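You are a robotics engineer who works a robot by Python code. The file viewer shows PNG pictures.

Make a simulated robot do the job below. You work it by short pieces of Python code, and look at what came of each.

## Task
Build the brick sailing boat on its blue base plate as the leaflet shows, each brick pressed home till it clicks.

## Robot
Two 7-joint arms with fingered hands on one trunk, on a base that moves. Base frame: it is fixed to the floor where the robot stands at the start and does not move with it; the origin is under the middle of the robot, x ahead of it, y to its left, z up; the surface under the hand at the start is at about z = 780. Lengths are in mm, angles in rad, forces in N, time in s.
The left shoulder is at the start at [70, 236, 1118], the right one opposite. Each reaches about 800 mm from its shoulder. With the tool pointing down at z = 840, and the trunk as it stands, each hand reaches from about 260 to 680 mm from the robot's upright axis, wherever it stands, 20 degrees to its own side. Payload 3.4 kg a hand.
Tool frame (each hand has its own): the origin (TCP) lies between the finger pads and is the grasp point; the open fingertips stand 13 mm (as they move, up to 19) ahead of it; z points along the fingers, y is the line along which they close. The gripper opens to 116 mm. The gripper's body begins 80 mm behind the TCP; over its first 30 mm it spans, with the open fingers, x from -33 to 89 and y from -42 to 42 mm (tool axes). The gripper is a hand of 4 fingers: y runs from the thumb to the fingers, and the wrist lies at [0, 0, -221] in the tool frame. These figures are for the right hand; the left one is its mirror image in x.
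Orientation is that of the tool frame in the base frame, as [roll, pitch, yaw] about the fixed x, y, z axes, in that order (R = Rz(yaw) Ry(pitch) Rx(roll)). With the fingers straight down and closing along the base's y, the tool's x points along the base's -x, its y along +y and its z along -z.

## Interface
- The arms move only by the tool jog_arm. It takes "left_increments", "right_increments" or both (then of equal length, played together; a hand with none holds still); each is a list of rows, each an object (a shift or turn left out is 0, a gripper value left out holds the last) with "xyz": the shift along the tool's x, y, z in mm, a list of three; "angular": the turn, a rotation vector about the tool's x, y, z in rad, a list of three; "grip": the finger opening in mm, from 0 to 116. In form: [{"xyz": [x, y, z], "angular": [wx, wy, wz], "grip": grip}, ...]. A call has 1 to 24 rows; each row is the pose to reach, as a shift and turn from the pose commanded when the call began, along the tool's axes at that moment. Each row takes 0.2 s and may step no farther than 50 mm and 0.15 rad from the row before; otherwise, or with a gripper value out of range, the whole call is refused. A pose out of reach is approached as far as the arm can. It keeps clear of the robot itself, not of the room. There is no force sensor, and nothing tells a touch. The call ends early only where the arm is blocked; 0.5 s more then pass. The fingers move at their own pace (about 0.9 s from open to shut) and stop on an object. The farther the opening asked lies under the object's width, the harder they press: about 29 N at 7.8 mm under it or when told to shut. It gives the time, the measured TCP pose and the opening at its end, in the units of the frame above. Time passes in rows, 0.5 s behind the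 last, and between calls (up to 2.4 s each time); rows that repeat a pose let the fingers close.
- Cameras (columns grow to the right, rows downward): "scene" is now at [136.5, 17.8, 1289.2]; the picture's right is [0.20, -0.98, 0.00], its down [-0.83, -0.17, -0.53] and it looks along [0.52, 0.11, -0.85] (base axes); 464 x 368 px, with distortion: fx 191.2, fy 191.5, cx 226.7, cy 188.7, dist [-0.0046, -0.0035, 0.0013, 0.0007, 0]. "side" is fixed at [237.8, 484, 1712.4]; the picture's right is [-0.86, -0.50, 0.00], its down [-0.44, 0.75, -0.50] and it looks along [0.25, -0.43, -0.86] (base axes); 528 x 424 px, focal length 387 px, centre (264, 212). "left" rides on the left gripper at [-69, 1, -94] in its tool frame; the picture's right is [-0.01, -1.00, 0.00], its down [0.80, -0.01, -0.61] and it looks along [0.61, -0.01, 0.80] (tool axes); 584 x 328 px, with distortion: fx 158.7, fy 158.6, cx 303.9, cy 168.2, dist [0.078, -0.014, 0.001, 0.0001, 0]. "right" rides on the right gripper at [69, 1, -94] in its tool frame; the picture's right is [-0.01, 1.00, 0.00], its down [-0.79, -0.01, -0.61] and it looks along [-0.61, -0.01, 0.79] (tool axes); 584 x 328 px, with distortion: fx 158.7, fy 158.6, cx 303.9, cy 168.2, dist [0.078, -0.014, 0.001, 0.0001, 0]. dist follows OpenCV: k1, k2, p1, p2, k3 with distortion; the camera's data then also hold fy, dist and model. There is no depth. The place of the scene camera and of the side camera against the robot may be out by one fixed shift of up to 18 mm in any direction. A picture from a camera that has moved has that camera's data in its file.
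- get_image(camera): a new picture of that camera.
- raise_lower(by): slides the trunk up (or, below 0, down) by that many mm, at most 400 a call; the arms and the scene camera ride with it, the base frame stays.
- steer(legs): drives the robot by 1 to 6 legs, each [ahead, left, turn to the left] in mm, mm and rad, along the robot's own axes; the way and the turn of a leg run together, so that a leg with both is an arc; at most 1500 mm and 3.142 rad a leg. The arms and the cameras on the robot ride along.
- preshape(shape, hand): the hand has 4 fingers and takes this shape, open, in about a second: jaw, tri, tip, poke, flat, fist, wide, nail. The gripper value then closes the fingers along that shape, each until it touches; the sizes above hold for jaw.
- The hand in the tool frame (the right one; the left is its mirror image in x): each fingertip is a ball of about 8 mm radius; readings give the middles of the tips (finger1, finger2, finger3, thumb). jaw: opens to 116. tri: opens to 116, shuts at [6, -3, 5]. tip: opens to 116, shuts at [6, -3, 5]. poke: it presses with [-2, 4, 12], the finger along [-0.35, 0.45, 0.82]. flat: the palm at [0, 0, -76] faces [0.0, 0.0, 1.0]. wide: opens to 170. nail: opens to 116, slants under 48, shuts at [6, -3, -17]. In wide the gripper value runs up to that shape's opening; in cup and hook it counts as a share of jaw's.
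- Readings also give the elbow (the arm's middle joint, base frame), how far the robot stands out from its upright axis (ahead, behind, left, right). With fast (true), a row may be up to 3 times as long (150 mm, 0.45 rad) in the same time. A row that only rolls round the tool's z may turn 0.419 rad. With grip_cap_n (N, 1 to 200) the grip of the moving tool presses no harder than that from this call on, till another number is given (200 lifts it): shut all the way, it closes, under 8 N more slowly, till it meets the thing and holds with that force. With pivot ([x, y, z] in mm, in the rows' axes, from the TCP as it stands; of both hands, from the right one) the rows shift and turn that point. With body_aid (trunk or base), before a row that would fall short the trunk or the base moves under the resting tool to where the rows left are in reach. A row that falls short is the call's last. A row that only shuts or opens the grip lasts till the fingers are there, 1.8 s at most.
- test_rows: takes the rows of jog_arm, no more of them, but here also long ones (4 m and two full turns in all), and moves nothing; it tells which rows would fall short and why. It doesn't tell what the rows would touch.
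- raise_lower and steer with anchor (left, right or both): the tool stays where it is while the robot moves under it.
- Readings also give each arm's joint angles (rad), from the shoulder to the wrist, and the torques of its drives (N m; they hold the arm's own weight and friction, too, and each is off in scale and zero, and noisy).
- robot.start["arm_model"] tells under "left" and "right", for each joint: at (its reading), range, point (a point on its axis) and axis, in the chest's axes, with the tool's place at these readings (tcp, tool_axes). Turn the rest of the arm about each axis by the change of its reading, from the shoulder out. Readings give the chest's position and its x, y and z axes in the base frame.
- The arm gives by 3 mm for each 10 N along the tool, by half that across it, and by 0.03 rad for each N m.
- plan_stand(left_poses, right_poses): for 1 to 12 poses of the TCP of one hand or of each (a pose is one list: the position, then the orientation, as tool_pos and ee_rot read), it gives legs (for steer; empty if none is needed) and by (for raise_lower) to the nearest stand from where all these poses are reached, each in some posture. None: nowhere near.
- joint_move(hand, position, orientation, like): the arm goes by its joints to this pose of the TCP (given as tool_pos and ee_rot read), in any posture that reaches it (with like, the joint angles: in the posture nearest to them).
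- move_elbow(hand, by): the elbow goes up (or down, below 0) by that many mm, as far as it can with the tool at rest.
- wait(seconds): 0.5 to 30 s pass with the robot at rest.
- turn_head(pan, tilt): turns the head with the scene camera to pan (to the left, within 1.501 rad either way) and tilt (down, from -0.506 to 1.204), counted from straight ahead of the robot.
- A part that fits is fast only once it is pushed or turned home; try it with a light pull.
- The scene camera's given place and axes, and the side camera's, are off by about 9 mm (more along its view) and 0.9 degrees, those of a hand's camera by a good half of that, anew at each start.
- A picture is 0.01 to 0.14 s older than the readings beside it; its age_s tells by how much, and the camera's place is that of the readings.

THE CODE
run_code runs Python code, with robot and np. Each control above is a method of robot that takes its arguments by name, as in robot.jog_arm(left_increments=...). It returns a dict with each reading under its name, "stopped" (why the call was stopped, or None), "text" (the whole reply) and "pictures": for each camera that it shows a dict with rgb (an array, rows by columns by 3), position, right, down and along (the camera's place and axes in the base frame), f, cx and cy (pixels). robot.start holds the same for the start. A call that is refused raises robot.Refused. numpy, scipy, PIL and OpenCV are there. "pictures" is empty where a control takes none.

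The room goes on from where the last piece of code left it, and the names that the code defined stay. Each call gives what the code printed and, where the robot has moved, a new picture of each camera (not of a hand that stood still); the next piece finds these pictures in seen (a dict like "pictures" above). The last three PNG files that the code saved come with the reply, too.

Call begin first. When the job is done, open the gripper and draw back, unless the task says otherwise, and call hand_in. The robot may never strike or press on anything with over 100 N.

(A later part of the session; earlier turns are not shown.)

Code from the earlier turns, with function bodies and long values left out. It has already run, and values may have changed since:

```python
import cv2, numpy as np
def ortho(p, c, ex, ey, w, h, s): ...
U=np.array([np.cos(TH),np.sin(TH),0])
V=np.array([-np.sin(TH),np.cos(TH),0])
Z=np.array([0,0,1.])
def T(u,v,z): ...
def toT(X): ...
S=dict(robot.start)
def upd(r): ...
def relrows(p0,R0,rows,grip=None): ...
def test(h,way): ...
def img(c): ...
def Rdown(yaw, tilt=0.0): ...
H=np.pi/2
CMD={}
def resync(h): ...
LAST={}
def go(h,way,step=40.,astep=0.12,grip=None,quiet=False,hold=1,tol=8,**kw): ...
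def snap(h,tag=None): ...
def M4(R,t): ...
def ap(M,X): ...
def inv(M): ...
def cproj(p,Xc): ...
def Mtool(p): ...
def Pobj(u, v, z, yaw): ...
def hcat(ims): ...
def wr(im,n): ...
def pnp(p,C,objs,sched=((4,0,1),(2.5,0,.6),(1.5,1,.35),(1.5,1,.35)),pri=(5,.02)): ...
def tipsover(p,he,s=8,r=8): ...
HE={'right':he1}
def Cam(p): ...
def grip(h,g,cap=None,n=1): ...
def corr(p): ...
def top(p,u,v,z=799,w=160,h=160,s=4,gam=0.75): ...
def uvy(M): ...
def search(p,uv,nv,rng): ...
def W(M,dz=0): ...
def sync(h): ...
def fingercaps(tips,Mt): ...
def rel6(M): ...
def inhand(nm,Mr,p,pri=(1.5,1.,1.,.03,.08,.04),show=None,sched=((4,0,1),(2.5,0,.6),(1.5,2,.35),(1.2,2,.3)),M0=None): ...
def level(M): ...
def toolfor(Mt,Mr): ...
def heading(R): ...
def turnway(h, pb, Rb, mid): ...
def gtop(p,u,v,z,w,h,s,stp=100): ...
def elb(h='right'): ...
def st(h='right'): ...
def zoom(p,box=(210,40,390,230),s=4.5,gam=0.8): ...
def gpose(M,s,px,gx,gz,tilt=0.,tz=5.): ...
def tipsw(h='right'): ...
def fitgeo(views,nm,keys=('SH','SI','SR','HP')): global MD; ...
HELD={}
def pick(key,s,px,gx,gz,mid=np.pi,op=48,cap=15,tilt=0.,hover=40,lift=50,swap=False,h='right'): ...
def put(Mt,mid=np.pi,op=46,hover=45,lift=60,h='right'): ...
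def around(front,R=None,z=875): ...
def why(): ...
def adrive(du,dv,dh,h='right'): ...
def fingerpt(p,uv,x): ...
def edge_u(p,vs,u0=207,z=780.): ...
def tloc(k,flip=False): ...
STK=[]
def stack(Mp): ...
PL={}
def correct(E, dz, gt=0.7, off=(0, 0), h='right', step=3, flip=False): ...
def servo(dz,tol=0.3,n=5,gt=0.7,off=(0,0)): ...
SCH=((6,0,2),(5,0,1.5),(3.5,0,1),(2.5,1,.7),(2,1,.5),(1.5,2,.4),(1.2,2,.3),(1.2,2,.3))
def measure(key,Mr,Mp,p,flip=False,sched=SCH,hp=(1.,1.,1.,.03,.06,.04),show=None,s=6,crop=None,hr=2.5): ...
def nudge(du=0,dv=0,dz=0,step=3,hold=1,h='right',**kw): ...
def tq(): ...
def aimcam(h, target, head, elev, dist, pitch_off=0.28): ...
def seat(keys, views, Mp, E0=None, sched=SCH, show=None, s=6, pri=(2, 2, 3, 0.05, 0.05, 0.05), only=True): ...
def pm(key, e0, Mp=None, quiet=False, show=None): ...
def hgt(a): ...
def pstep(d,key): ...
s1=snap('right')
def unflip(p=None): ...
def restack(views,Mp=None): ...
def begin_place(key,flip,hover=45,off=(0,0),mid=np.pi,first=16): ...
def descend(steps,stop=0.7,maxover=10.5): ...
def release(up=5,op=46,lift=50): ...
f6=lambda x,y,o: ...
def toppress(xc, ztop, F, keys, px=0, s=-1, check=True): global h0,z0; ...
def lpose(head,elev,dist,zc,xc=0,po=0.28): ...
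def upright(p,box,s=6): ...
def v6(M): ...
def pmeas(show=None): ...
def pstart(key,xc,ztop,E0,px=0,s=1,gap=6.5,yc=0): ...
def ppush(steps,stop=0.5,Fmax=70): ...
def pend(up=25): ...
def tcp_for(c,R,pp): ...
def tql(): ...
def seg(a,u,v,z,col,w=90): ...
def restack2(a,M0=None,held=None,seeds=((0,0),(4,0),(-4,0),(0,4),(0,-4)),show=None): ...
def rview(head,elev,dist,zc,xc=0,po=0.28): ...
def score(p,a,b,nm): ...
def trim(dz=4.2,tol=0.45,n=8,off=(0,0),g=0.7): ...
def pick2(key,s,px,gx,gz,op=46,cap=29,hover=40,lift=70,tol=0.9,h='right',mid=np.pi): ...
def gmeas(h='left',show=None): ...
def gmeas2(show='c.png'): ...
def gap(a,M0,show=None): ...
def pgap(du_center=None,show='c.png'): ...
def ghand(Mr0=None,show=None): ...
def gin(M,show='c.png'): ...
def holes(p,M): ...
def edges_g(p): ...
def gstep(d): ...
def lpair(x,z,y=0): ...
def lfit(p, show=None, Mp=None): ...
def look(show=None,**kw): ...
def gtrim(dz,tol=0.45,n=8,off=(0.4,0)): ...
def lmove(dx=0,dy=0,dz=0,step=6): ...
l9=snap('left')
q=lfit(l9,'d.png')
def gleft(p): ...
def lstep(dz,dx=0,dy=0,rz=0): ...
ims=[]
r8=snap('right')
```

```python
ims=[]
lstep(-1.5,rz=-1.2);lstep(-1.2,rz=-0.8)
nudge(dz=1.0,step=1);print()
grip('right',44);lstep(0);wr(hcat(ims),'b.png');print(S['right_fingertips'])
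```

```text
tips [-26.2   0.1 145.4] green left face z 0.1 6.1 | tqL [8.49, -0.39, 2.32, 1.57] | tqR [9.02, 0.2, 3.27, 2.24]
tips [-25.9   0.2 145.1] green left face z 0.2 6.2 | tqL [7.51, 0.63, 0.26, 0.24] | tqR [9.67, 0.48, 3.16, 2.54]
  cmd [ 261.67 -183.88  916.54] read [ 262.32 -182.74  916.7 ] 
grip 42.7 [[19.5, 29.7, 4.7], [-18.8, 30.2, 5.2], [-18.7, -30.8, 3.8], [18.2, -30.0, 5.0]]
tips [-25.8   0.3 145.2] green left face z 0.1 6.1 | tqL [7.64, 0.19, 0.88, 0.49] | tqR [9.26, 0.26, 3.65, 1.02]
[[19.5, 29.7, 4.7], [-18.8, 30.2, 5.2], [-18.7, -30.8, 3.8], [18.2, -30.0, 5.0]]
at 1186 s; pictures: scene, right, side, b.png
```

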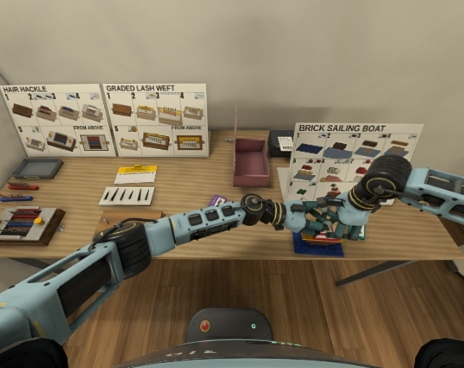

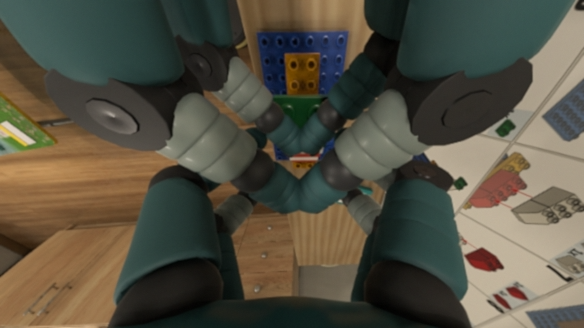

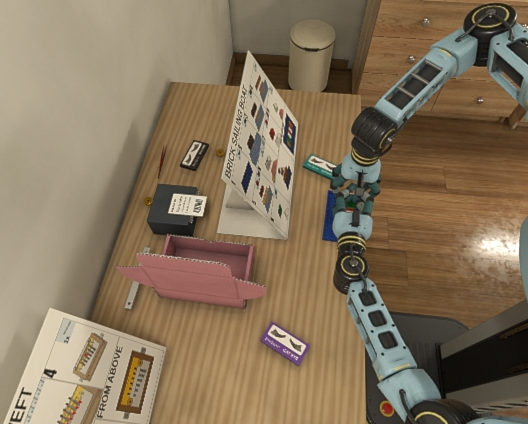

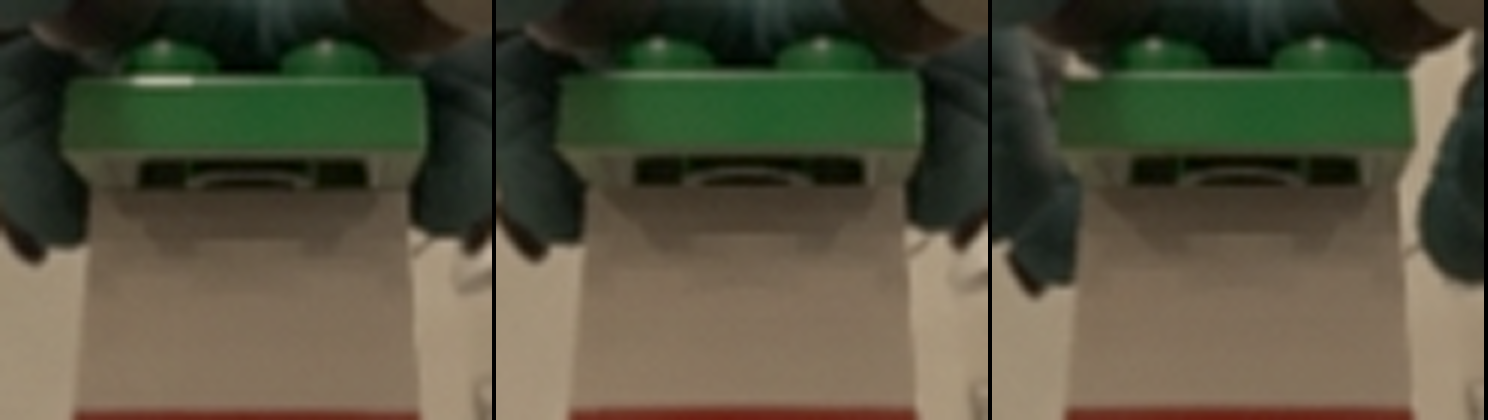

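```python
ims=[]
lstep(5);lstep(6)
lmove(-50,0,2,step=8);p=snap('left');gleft(p);ims.append(upright(p,(268,60,350,130),6))
lmove(-60,0,5,step=15);wr(hcat(ims),'b.png')
HELD.pop('right',None);STK.append('gr')
a=snap('right');nudge(dz=14,step=4);print();nudge(dz=30,step=12);print();b=snap('right')
E=seat(['gr'],[a,b],PL['Mp'],sched=SCH[3:],show='c.png',s=5)
```

```text
tips [-26.1  -0.4 146.2] green left face z 0.4 6.5 | tqL [10.37, -2.28, 4.32, 4.0] | tqR [10.44, 1.01, 3.54, 1.8]
tips [-25.8   0.2 151.9] green left face z 0.2 5.7 | tqL [10.77, -3.16, 5.14, 4.44] | tqR [9.89, 0.64, 3.16, 1.38]
tips [-75.9  -0.2 153. ] green left face z -0.1 5.1 | tqL [11.45, -2.06, 5.13, 4.05] | tqR [9.67, 1.17, 3.4, 1.2]
  cmd [ 261.67 -183.88  930.54] read [ 262.07 -183.07  928.9 ] 
  cmd [ 261.67 -183.88  960.54] read [ 261.2  -183.57  960.  ] 
seat gr [ 0.4  -0.18 -1.06 -0.31 -3.09 -0.22]
  res [[0.17, 0.17, 0.18, 0.37, 0.92, 0.1, 0.03, 0.12], [0.17, 0.16, 0.13, 0.4, 0.06, 0.25, 0.13]]
  plate [ 263.28 -185.78  780.58   -3.3 ]
at 1195 s; pictures: scene, right, left, side, b.png, c.png
```

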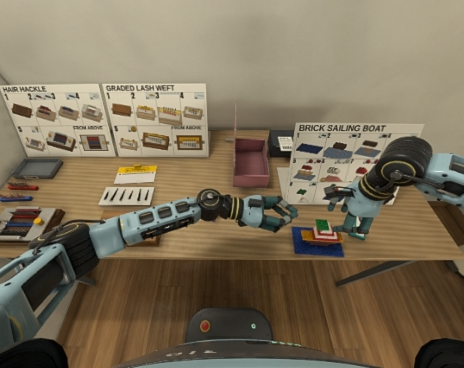

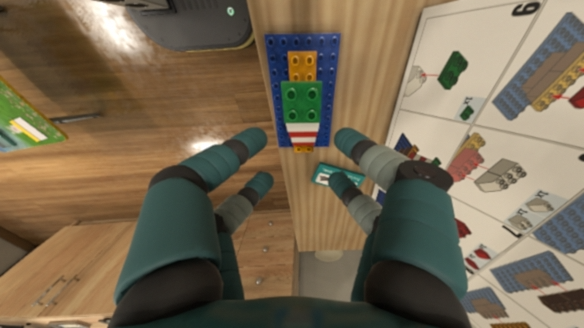

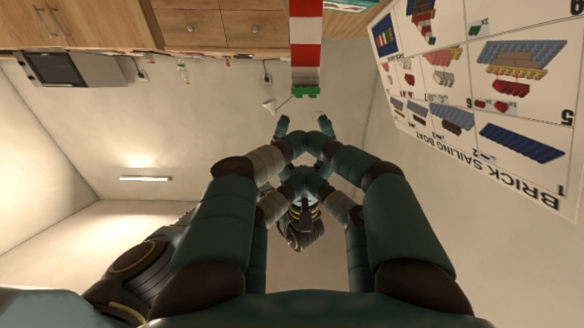

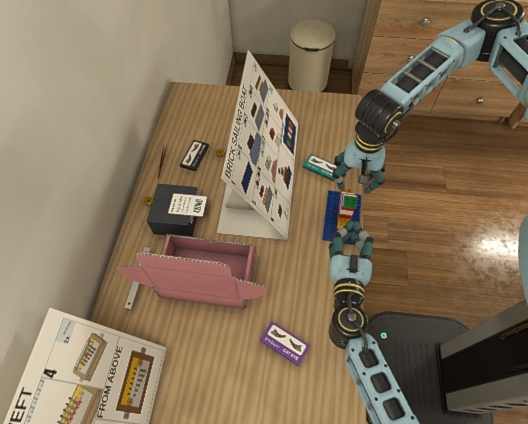

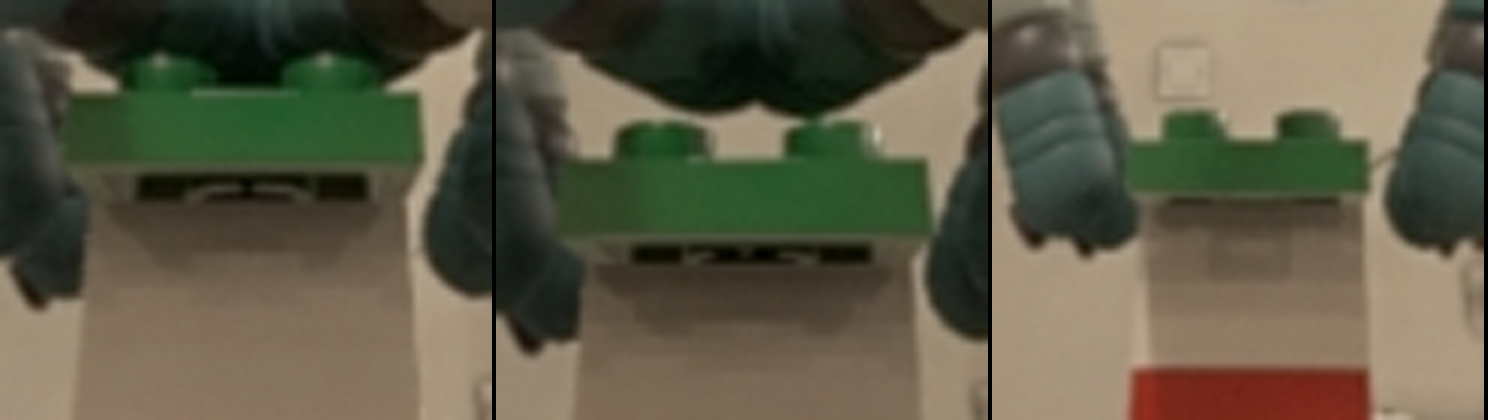

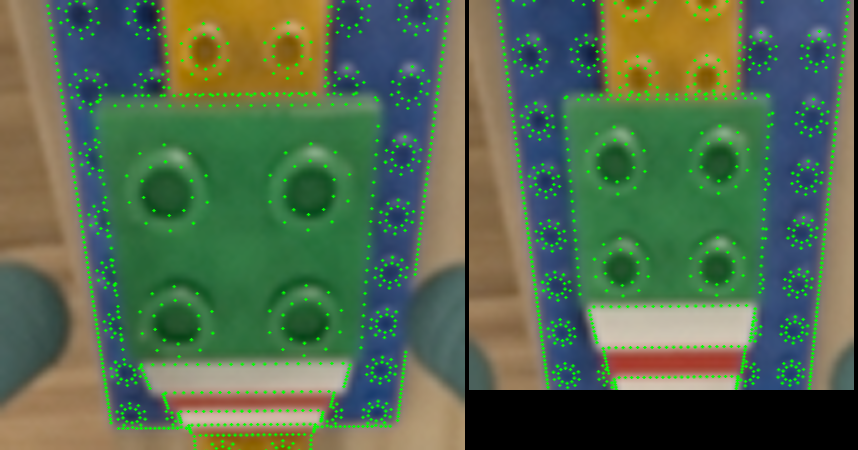

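```python
PL['Mp']=LAST['Mp'].copy();PL['Mp'][2,3]=780
go('right',[(T(262,-200,1010),None),(T(250,-400,1020),Rdown(np.pi))])
grip('left',70)
w=lpose(-0.85,0.03,175,122,-24);print(toT(w[0]))
way=[(T(225,-50,975),w[1]),w];t=test('left',way);print(t[:350])
if t.startswith('every'):
    go('left',way,step=20);l10=snap('left');restack2(l10,seeds=((0,0),(2,0),(-2,0)))
    E=seat(['wsA','gr'],[l10],PL['Mp'],sched=SCH[3:],show='c.png',s=9);wr(upright(l10,(250,60,360,150),9),'b.png')
```

```text
right at [ 250.33 -399.78 1020.1 ] err [0.33 0.22 0.1 ] mrad [ 3. -2.  0.] open 42.7
grip 70.1 [[-19.5, 42.6, 5.1], [19.1, 42.8, 4.3], [19.0, -42.6, 5.2], [-18.9, -42.6, 4.7]]
[ 222.94 -112.81  944.28]
every row is in reach
left fingertips at the last pose, as now bent (base frame): [[229.0, -55.0, 926.0], [240.0, -60.0, 963.0], [277.0, 18.0, 962.0], [267.0, 23.0, 926.0]]
left at [ 223.66 -114.05  944.7 ] err [ 0.72 -1.24  0.42] mrad [ 1. -1.  4.] open 70.6
  seed 0 0 [ 262.81 -187.16  779.67   -3.22] 548.0
  seed 2 0 [ 262.81 -187.17  779.66   -3.22] 547.0
  seed -2 0 [ 262.81 -187.16  779.66   -3.21] 548.0
seat wsA [ 0.39  0.66 -0.11 -0.41  0.53  1.  ]
seat gr [-0.7  -0.7  -0.18  0.05 -0.06  0.18]
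  res [[0.08, 0.09, 0.15, 0.09, 0.13, 0.14, 0.21, 0.16, 0.2, 0.14, 0.1]]
  plate [ 262.73 -187.02  779.75   -3.22]
at 1203 s; pictures: scene, right, left, side, c.png, b.png
```

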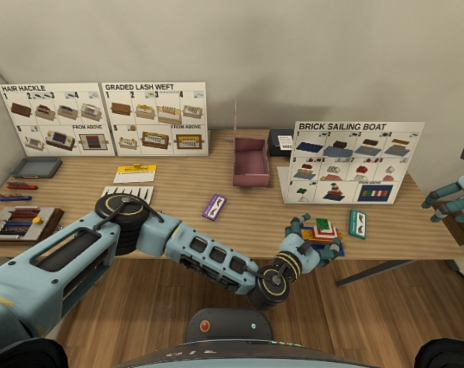

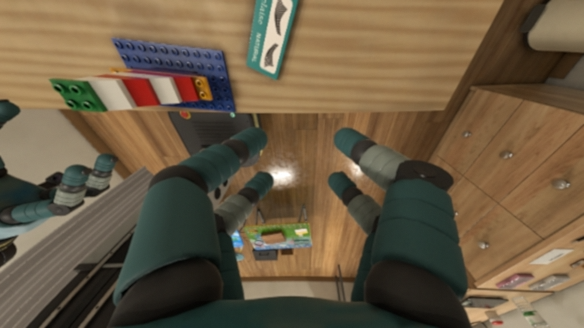

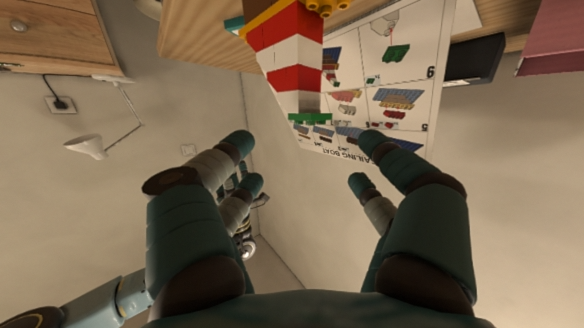

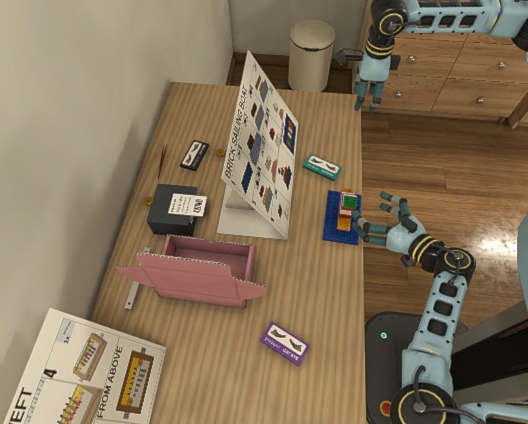

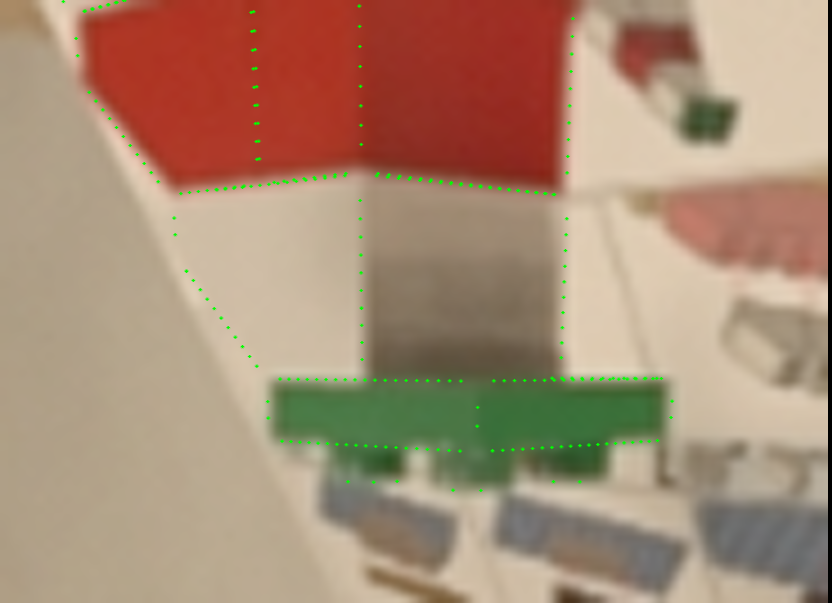

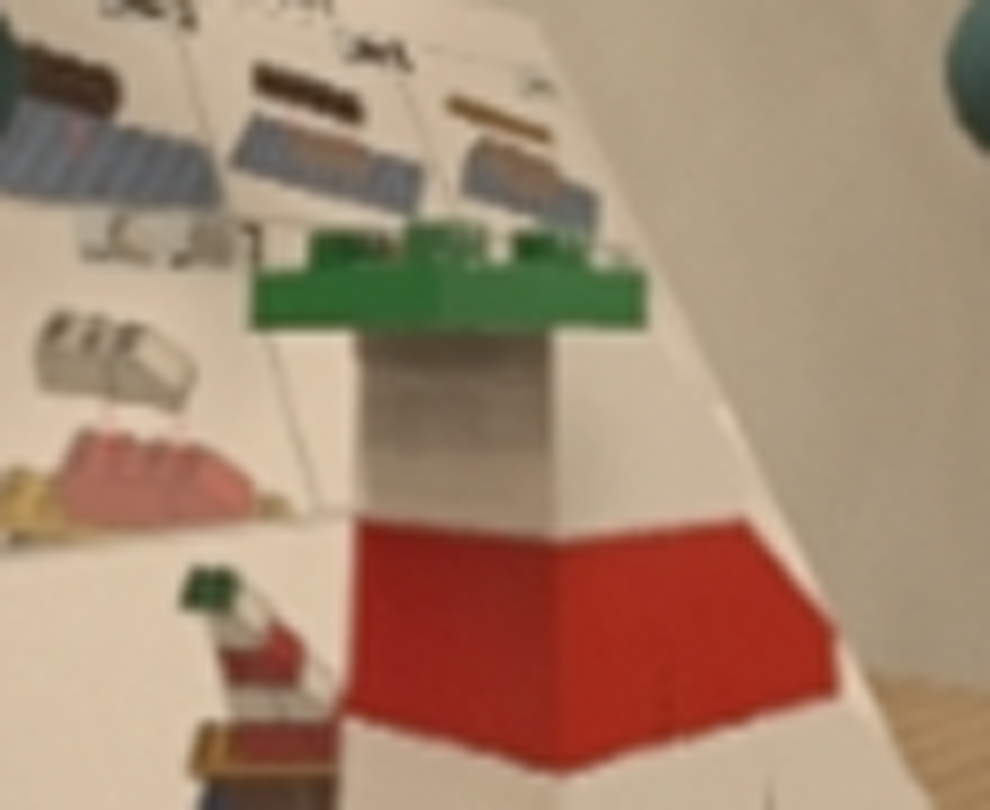

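```python
w2=lpose(-0.8,0.25,290,75,0,po=0.36)
t=test('left',[w2]);print(t[:200])
if t.startswith('every'):
    go('left',[w2],step=20);l11=snap('left');wr(upright(l11,(215,20,395,160),6),'b.png')
go('left',[(T(220,40,990),None),(T(250,200,1030),Rdown(np.pi-0.5,-0.2)),(T(175,500,1100),Rdown(np.pi))])
s0=robot.start['pictures']['side'];s1=img('side')
wr(hcat([zoom(s0,(110,60,400,420),2.5,1),zoom(s1,(110,60,400,420),2.5,1)]),'c.png')
def blue(p):
    im=ortho(p,T(280,-150,786),-V,-U,400,220,2).astype(float);m=((im[...,2]>im[...,0]*1.35)&(im[...,2]>im[...,1]*1.15)).astype(np.uint8)
    n,lab,stt,cen=cv2.connectedComponentsWithStats(m);k=1+stt[1:,4].argmax();pts=np.argwhere(lab==k)[:,::-1].astype(np.float32)
    (x,y),(w_,h_),an=cv2.minAreaRect(pts);return np.round([280+110-y/2,-150+200-x/2,w_/2,h_/2,an],1)
print(blue(s0),blue(s1))
```

```text
left hand would fall short: row 1 (row 1: the arm would meet the robot's body; short by 15.0 mm and 0.052 rad; the last pose is in reach with the trunk moved by 50.0 mm; with body_aid the robot looks 
SHORT [226.73  70.03 996.3 ] [  51.73 -429.97 -103.7 ] [-0.02 -1.08 -0.69] time: 1204.3
left_tool_pos: [180.8, 153.7, 996.3]
left_ee_rot: [3.078, -1.05, -0.326]
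left_opening: 70.6
left_shape: jaw
left_fingertips: [[-19.5, 42.6, 5.1], [19.1, 42.8, 4.3], [19.0, -42.6, 5.2], [-18.9, -42.6, 4.7]]
left_joint angles: [1.374, 0.665, -2.011, 2.515, -0.066, -1.093, -0.021]
left_joi
Traceback (most recent call last):
  File "code193", line 5, in <module>
    go('left',[(T(220,40,990),None),(T(250,200,1030),Rdown(np.pi-0.5,-0.2)),(T(175,500,1100),Rdown(np.pi))])
    ~~^^^^^^^^^^^^^^^^^^^^^^^^^^^^^^^^^^^^^^^^^^^^^^^^^^^^^^^^^^^^^^^^^^^^^^^^^^^^^^^^^^^^^^^^^^^^^^^^^^^^^^
  File "code11", line 27, in go
    print('SHORT',toT(p),toT(p-p0),ea,r['text'][:300]); CMD[h]=(p,R); raise Short()
                                                                      ^^^^^^^^^^^^^
Short
at 1204 s; pictures: scene, left, side
```

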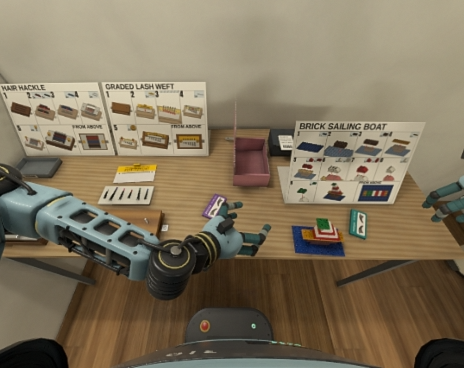

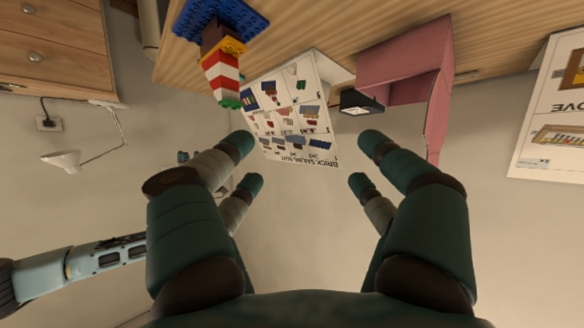

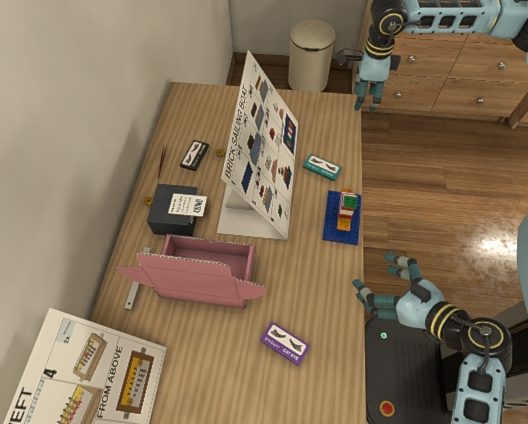

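```python
why();resync('left')
way=[(T(260,60,980),Rdown(np.pi-0.5,-0.2)),(T(250,250,1040),Rdown(np.pi)),(T(190,480,1090),Rdown(np.pi))]
t=test('left',way);print(t[:300])
if t.startswith('every'): go('left',way)
s0=robot.start['pictures']['side'];s1=img('side')
wr(hcat([zoom(s0,(110,60,400,420),2.5,1),zoom(s1,(110,60,400,420),2.5,1)]),'c.png')
def blue(p):
    im=ortho(p,T(280,-150,786),-V,-U,400,220,2).astype(float);m=((im[...,2]>im[...,0]*1.35)&(im[...,2]>im[...,1]*1.15)).astype(np.uint8)
    n,lab,stt,cen=cv2.connectedComponentsWithStats(m);k=1+stt[1:,4].argmax();pts=np.argwhere(lab==k)[:,::-1].astype(np.float32)
    (x,y),(w_,h_),an=cv2.minAreaRect(pts);return np.round([280+110-y/2,-150+200-x/2,w_/2,h_/2,an],1)
print(blue(s0),blue(s1))
```

```text
left hand out of reach, approached as far as the arm can: row 7 (row 7: joint 4 at its end (1 is at the shoulder); short by 18.0 mm and 0.105 rad)
every row is in reach
left fingertips at the last pose, as now bent (base frame): [[-14.0, 469.0, 1086.0], [21.0, 484.0, 1086.0], [-14.0, 563.0, 1086.0], [-48.0, 548.0, 1086.0]]
left at [ 190.29  481.69 1090.6 ] err [0.29 1.69 0.6 ] mrad [2. 3. 1.] open 70.6
[ 283.  -118.1  157.7   93.6    1.5] [ 260.8 -195.2  157.5   93.     3.5]
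at 1210 s; pictures: scene, left, side, c.png
```

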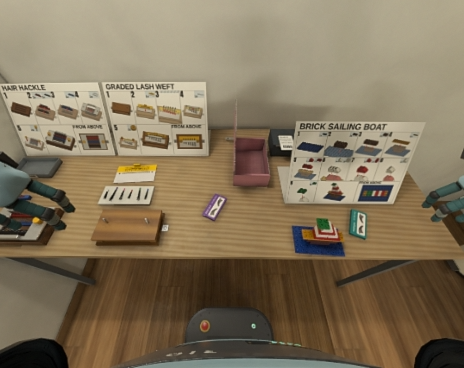

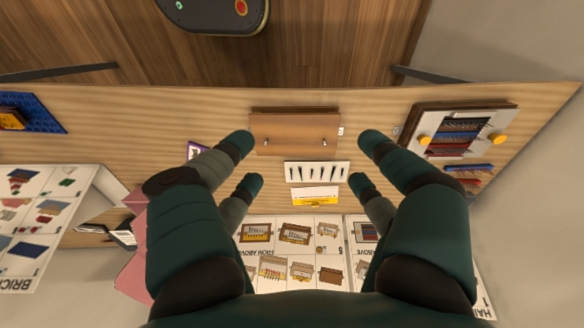

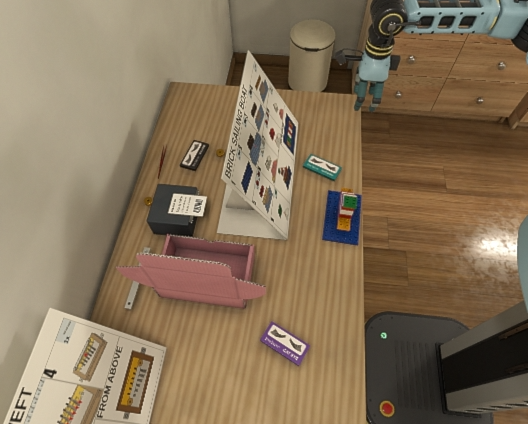

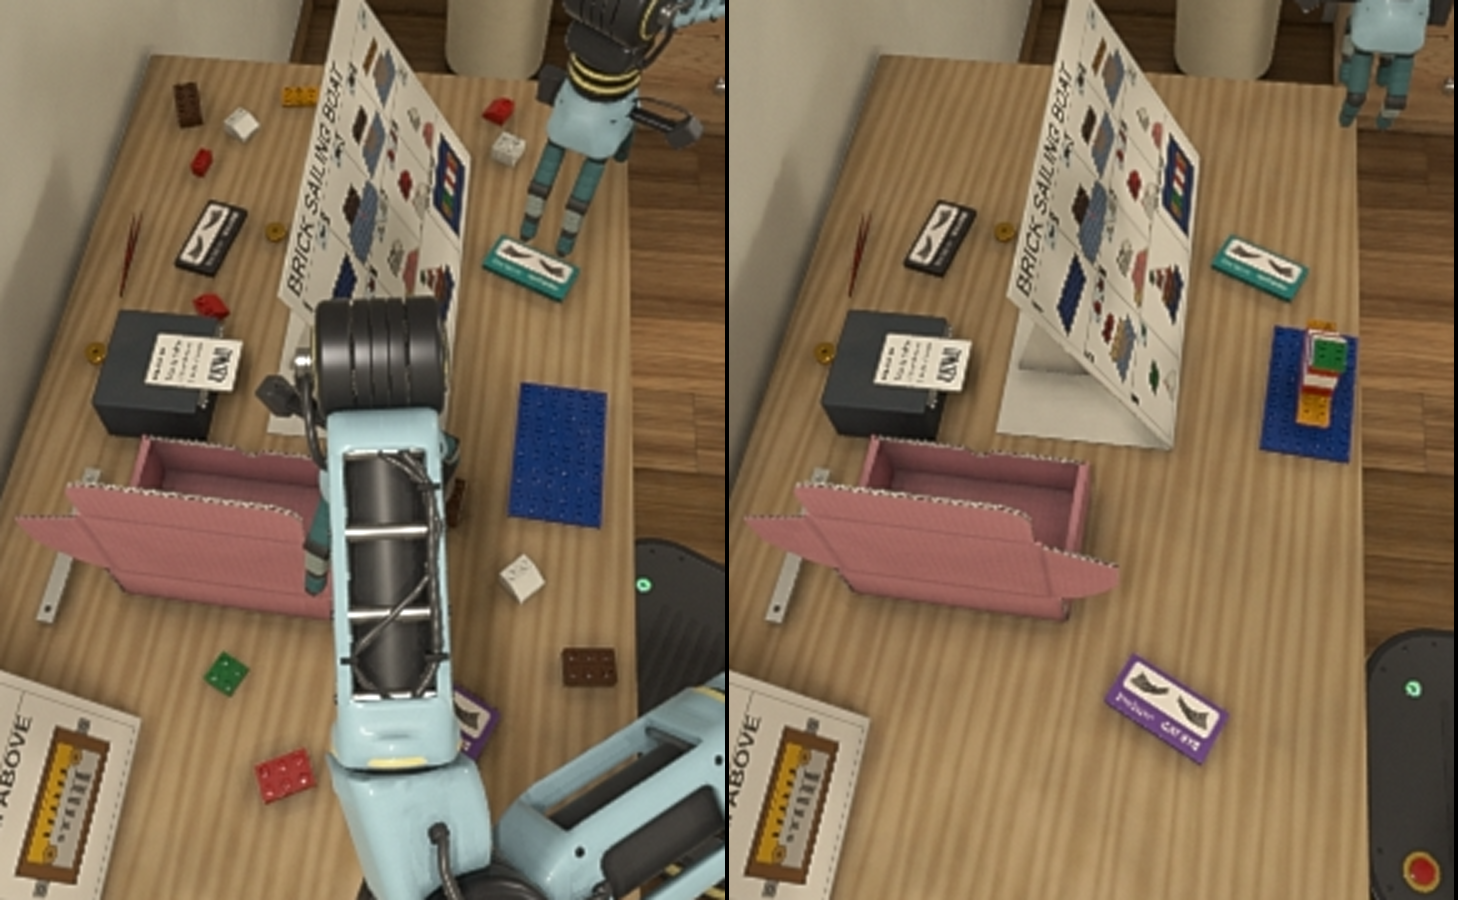

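```python
resync('right');yawp=np.radians(uvy(PL['Mp'])[3]);Rr_=Rdown(H+yawp,0.45)
grip('right',40,cap=20);tp=np.array(S['right_fingertips']);pr=tp[tp[:,0]<0].mean(0)
def rpair(x,z,y=0): return (tcp_for(ap(PL['Mp'],[x,y,z]),Rr_,pr),Rr_)
way=[rpair(130,130),rpair(102,50),rpair(97,22)]
t=test('right',way+[rpair(97,11),rpair(45,11,12)]);print(t[:300])
if t.startswith('every'):
    go('right',way,step=25);a=snap('right');restack2(a,seeds=((0,0),(3,0),(-3,0)),show='c.png')
    print(ap(inv(PL['Mp'])@Mtool(a),a['tips']).round(1));tq()
```

```text
grip 40.0 [[19.7, 27.5, 5.4], [-18.6, 27.5, 4.1], [-19.4, -28.3, 4.3], [18.1, -28.0, 4.7]]
every row is in reach
right fingertips at the last pose, as now bent (base frame): [[328.0, -149.0, 774.0], [316.0, -117.0, 792.0], [369.0, -98.0, 792.0], [380.0, -129.0, 774.0]]
SHORT [ 258.   -306.77  809.8 ] [ 2.09 -3.88 12.28] [-0.01 -0.04 -0.01] time: 1216.2
left_tool_pos: [-18.5, 519.2, 1090.1]
left_ee_rot: [-3.141, -0.001, 0.408]
left_opening: 70.6
left_shape: jaw
left_fingertips: [[-19.5, 42.6, 5.1], [19.1, 42.8, 4.3], [19.0, -42.6, 5.2], [-18.9, -42.6, 4.7]]
left_joint angles: [1.756, 1.745, -1.459, 2.314, 1.747, -1.808, -0.99]
left_joi
Traceback (most recent call last):
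  File "code195", line 7, in <module>
    go('right',way,step=25);a=snap('right');restack2(a,seeds=((0,0),(3,0),(-3,0)),show='c.png')
    ~~^^^^^^^^^^^^^^^^^^^^^
  File "code11", line 27, in go
    print('SHORT',toT(p),toT(p-p0),ea,r['text'][:300]); CMD[h]=(p,R); raise Short()
                                                                      ^^^^^^^^^^^^^
Short
at 1216 s; pictures: scene, right, left, side
```

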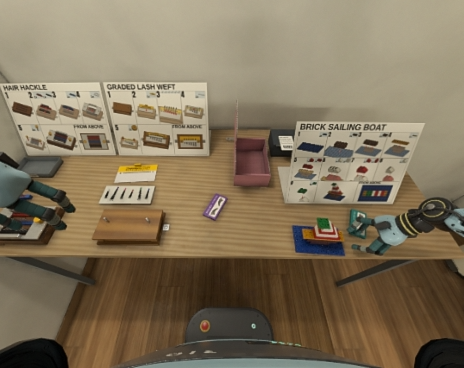

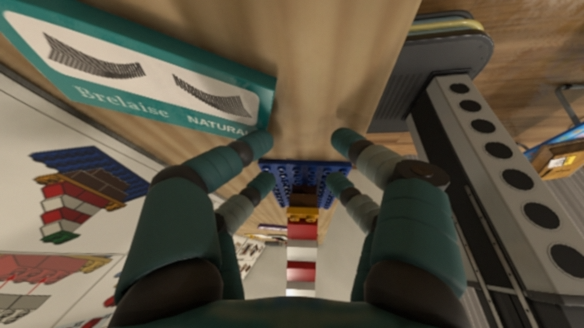

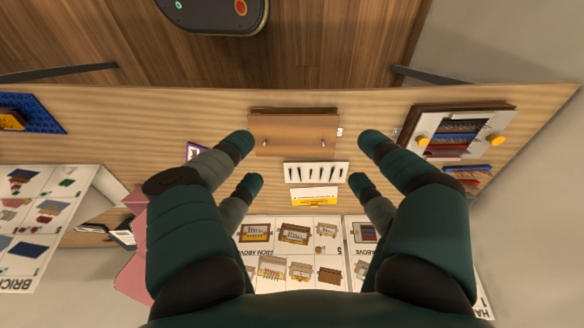

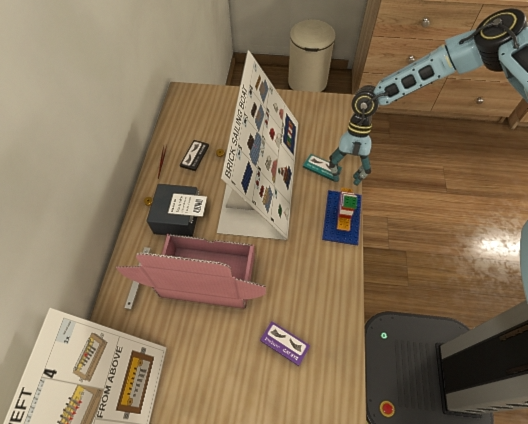

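```python
tq();print(LAST['r'].get('stopped'));why();a=snap('right');print([toT(x).round(1) for x in ap(Mtool(a),a['tips'])])
nudge(dz=45,step=10);print();tq()
s2=img('side');wr(hcat([zoom(s0,(290,135,375,255),6,1),zoom(s1,(290,135,375,255),6,1),zoom(s2,(290,135,375,255),6,1)]),'c.png')
wr(zoom(a,(180,40,380,220),4),'b.png')
```

```text
tq [-5.41, -0.83, -6.16, 1.52] tips [5.4 4.1 4.3 3.8]
None

[array([ 230.1, -320.7,  795.7]), array([ 231.6, -286.4,  812.7]), array([ 287.3, -289.2,  815. ]), array([ 283.2, -323.5,  799.8])]
  cmd [ 258.   -306.77  854.8 ] read [ 257.52 -304.07  840.5 ] 
     tq [9.06, 2.91, 3.51, 0.49] tips [5.4 4.1 4.3 5.2]
at 1218 s; pictures: scene, right, left, side, c.png, b.png
```

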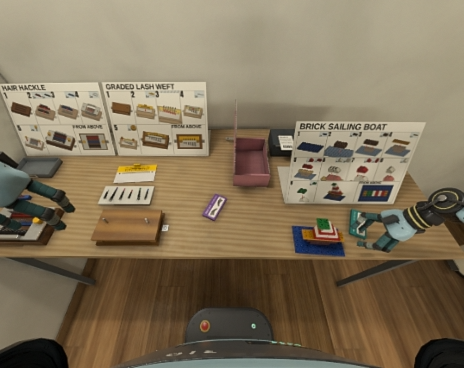

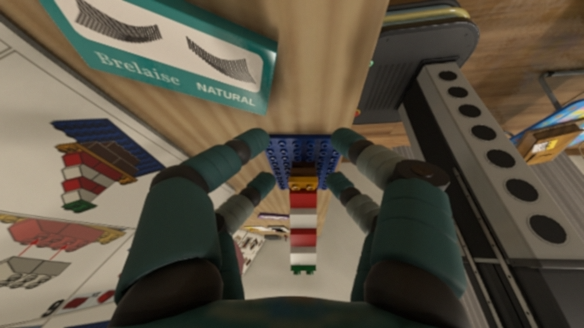

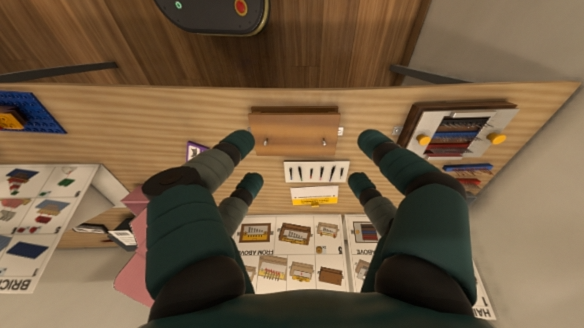

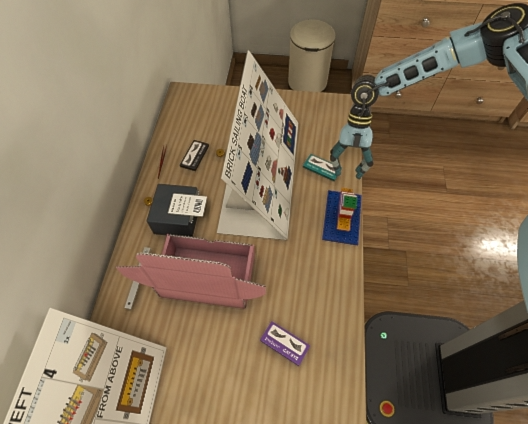

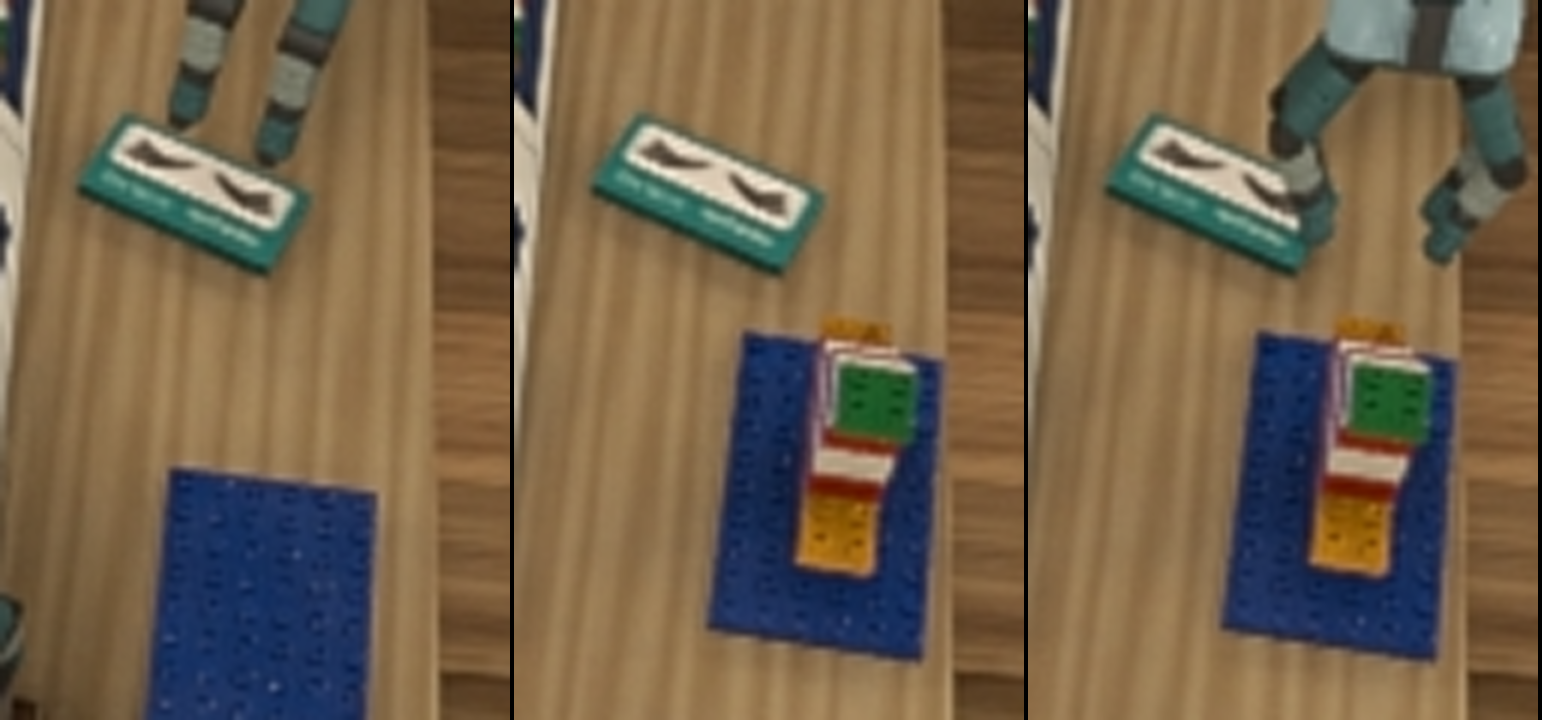

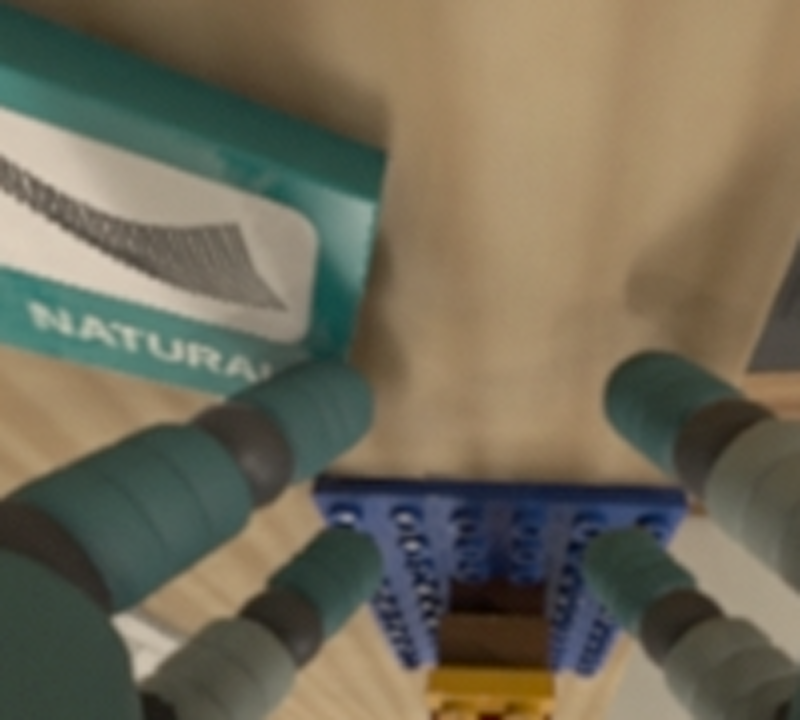

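```python
resync('right');grip('right',60,cap=20);tp=np.array(S['right_fingertips']);pr=tp[tp[:,0]>0].mean(0)
for x,z,y in ((99,50,0),(97,12,0),(87,11,0)):
    p,R=rpair(x,z,y);print((x,z),'plate frame',ap(inv(PL['Mp'])@M4(R,p),tp).round(0).tolist(),'body low',ap(inv(PL['Mp'])@M4(R,p),np.array([[89,0,-80.],[-33,0,-80.]])).round(0).tolist())
a=snap('right');wr(top(a,290,-310,792,140,140,5),'b.png')
print(test('right',[rpair(115,55),rpair(99,40),rpair(97,12)])[:300])
```

```text
grip 59.3 [[19.3, 38.0, 5.9], [-19.0, 36.4, 3.1], [-18.6, -37.7, 3.7], [18.1, -37.8, 5.3]]
(99, 50) plate frame [[99.0, -38.0, 49.0], [66.0, -36.0, 69.0], [66.0, 38.0, 68.0], [99.0, 38.0, 51.0]] body low [[200.0, 0.0, 97.0], [90.0, 0.0, 150.0]]
(97, 12) plate frame [[97.0, -38.0, 11.0], [64.0, -36.0, 31.0], [64.0, 38.0, 30.0], [97.0, 38.0, 13.0]] body low [[198.0, 0.0, 59.0], [88.0, 0.0, 112.0]]
(87, 11) plate frame [[87.0, -38.0, 10.0], [54.0, -36.0, 30.0], [54.0, 38.0, 29.0], [87.0, 38.0, 12.0]] body low [[188.0, 0.0, 58.0], [78.0, 0.0, 111.0]]
every row is in reach
right fingertips at the last pose, as now bent (base frame): [[314.0, -174.0, 794.0], [304.0, -142.0, 811.0], [374.0, -116.0, 811.0], [385.0, -147.0, 794.0]]
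at 1219 s; pictures: scene, right, side, b.png
```

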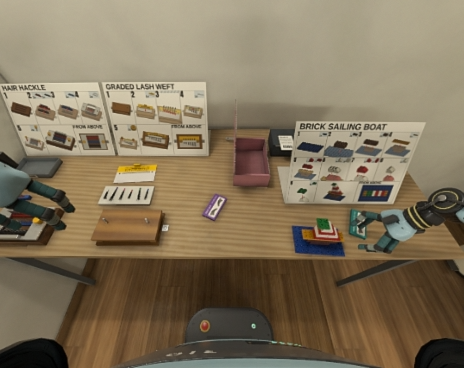

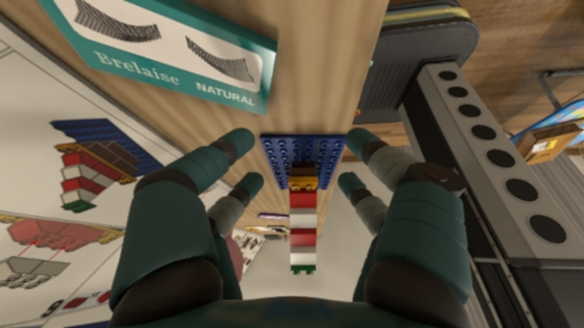

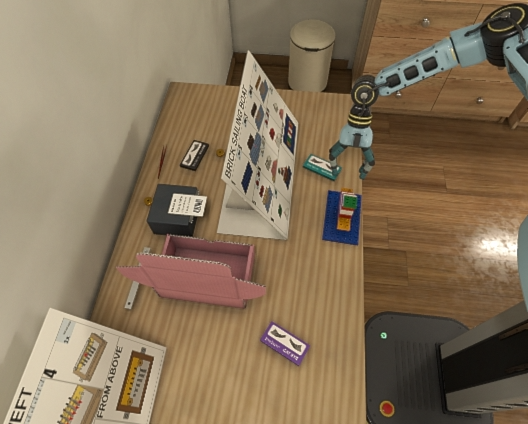

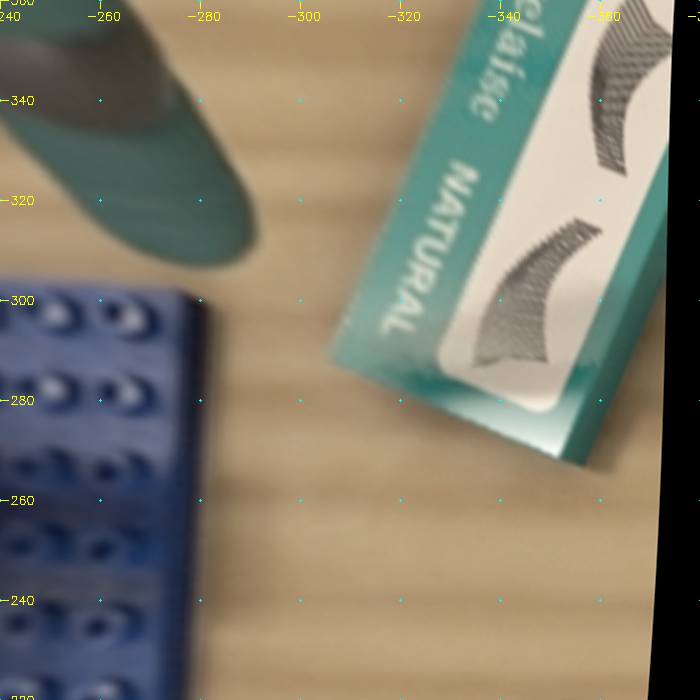

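```python
go('right',[rpair(112,55),rpair(95,45)],step=10)
a=snap('right');restack2(a,seeds=((0,0),(3,0),(-3,0)));print(ap(inv(PL['Mp'])@Mtool(a),a['tips']).round(1).tolist());tq()
go('right',[rpair(95,24)],step=6);tq()
go('right',[rpair(95,14)],step=3);tq()
a=snap('right');restack2(a,seeds=((0,0),),show='c.png');print(ap(inv(PL['Mp'])@Mtool(a),a['tips']).round(1).tolist())
```

```text
right at [ 258.7  -268.34  838.3 ] err [ 0.31 -0.7   0.12] mrad [-4.  2.  1.] open 59.5
  seed 0 0 [ 263.56 -187.1   780.29   -3.19] 743.0
  seed 3 0 [ 263.55 -187.1   780.29   -3.19] 743.0
  seed -3 0 [ 263.55 -187.1   780.29   -3.19] 741.0
[[96.3, -38.3, 44.7], [62.9, -36.7, 63.8], [63.0, 37.4, 62.9], [95.4, 37.5, 45.7]]
     tq [7.97, 2.42, 3.23, 0.15] tips [5.9 3.1 3.7 5.3]
right at [ 259.93 -268.76  818.2 ] err [ 0.76 -1.18  1.02] mrad [-4.  3. -1.] open 59.5
     tq [8.08, 2.24, 3.01, 0.1] tips [5.9 3.1 3.7 5.3]
right at [ 259.63 -269.72  808.4 ] err [ 0.45 -2.14  1.22] mrad [-4.  3. -1.] open 59.5
     tq [8.41, 2.78, 2.99, -0.06] tips [5.9 3.1 3.7 5.3]
  seed 0 0 [ 262.45 -188.27  780.88   -3.34] 558.0
[[96.4, -36.1, 14.8], [63.0, -34.5, 33.9], [63.1, 39.6, 33.0], [95.5, 39.7, 15.7]]
at 1223 s; pictures: scene, right, side, c.png
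```

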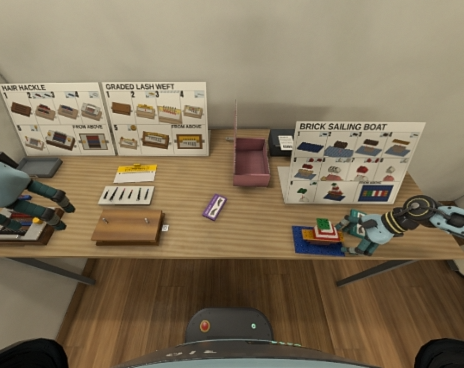

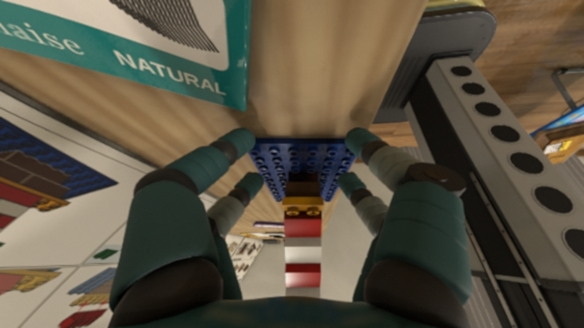

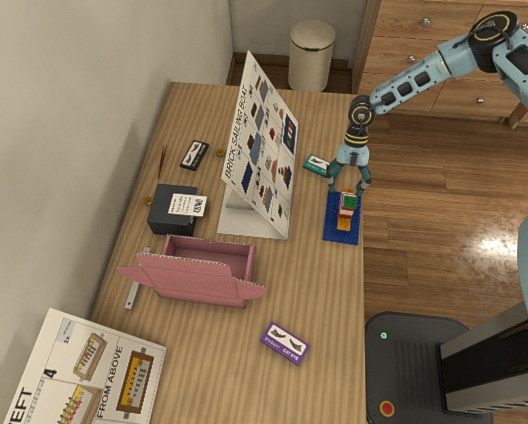

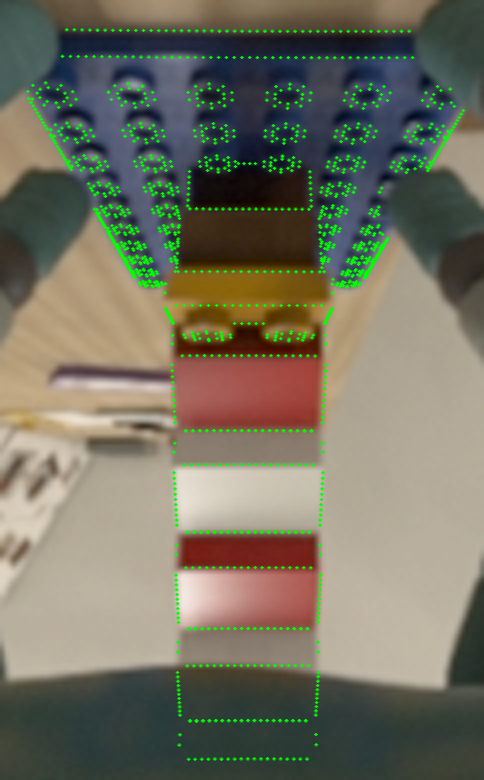

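```python
def rmove(dx=0,dy=0,dz=0,step=3):
    go('right',[(CMD['right'][0]+PL['Mp'][:3,:3]@np.array([dx,dy,dz]),None)],step=step,quiet=True,tol=8);tq()
rmove(-3,-1.8,-4.2,step=2)
Mp0=PL['Mp'].copy();rel0=None
rmove(-8,0,0,step=2);rmove(-12,2.5,0,step=2.5)
a=snap('right');restack2(a,Mp0@M4(np.eye(3),[-13,2,0]),seeds=((0,0),(3,0),(-3,0)),show='c.png');print(ap(inv(PL['Mp'])@Mtool(a),a['tips']).round(1).tolist())
```

```text
tq [8.21, 3.31, 2.75, 0.8] tips [5.9 3.1 3.7 5.3]
     tq [9.34, 2.82, 3.08, 0.72] tips [5.9 3.1 3.7 5.3]
     tq [8.58, 1.78, 2.65, 1.48] tips [5.9 3.1 3.7 5.4]
  seed 0 0 [ 266.93 -176.94  781.44   -3.21] 571.0
  seed 3 0 [ 266.93 -176.94  781.44   -3.21] 566.0
  seed -3 0 [ 266.93 -176.93  781.44   -3.21] 560.0
[[84.8, -38.2, 12.4], [51.4, -36.5, 31.4], [51.5, 37.5, 30.6], [84.5, 37.1, 13.0]]
at 1227 s; pictures: scene, right, side, c.png
```

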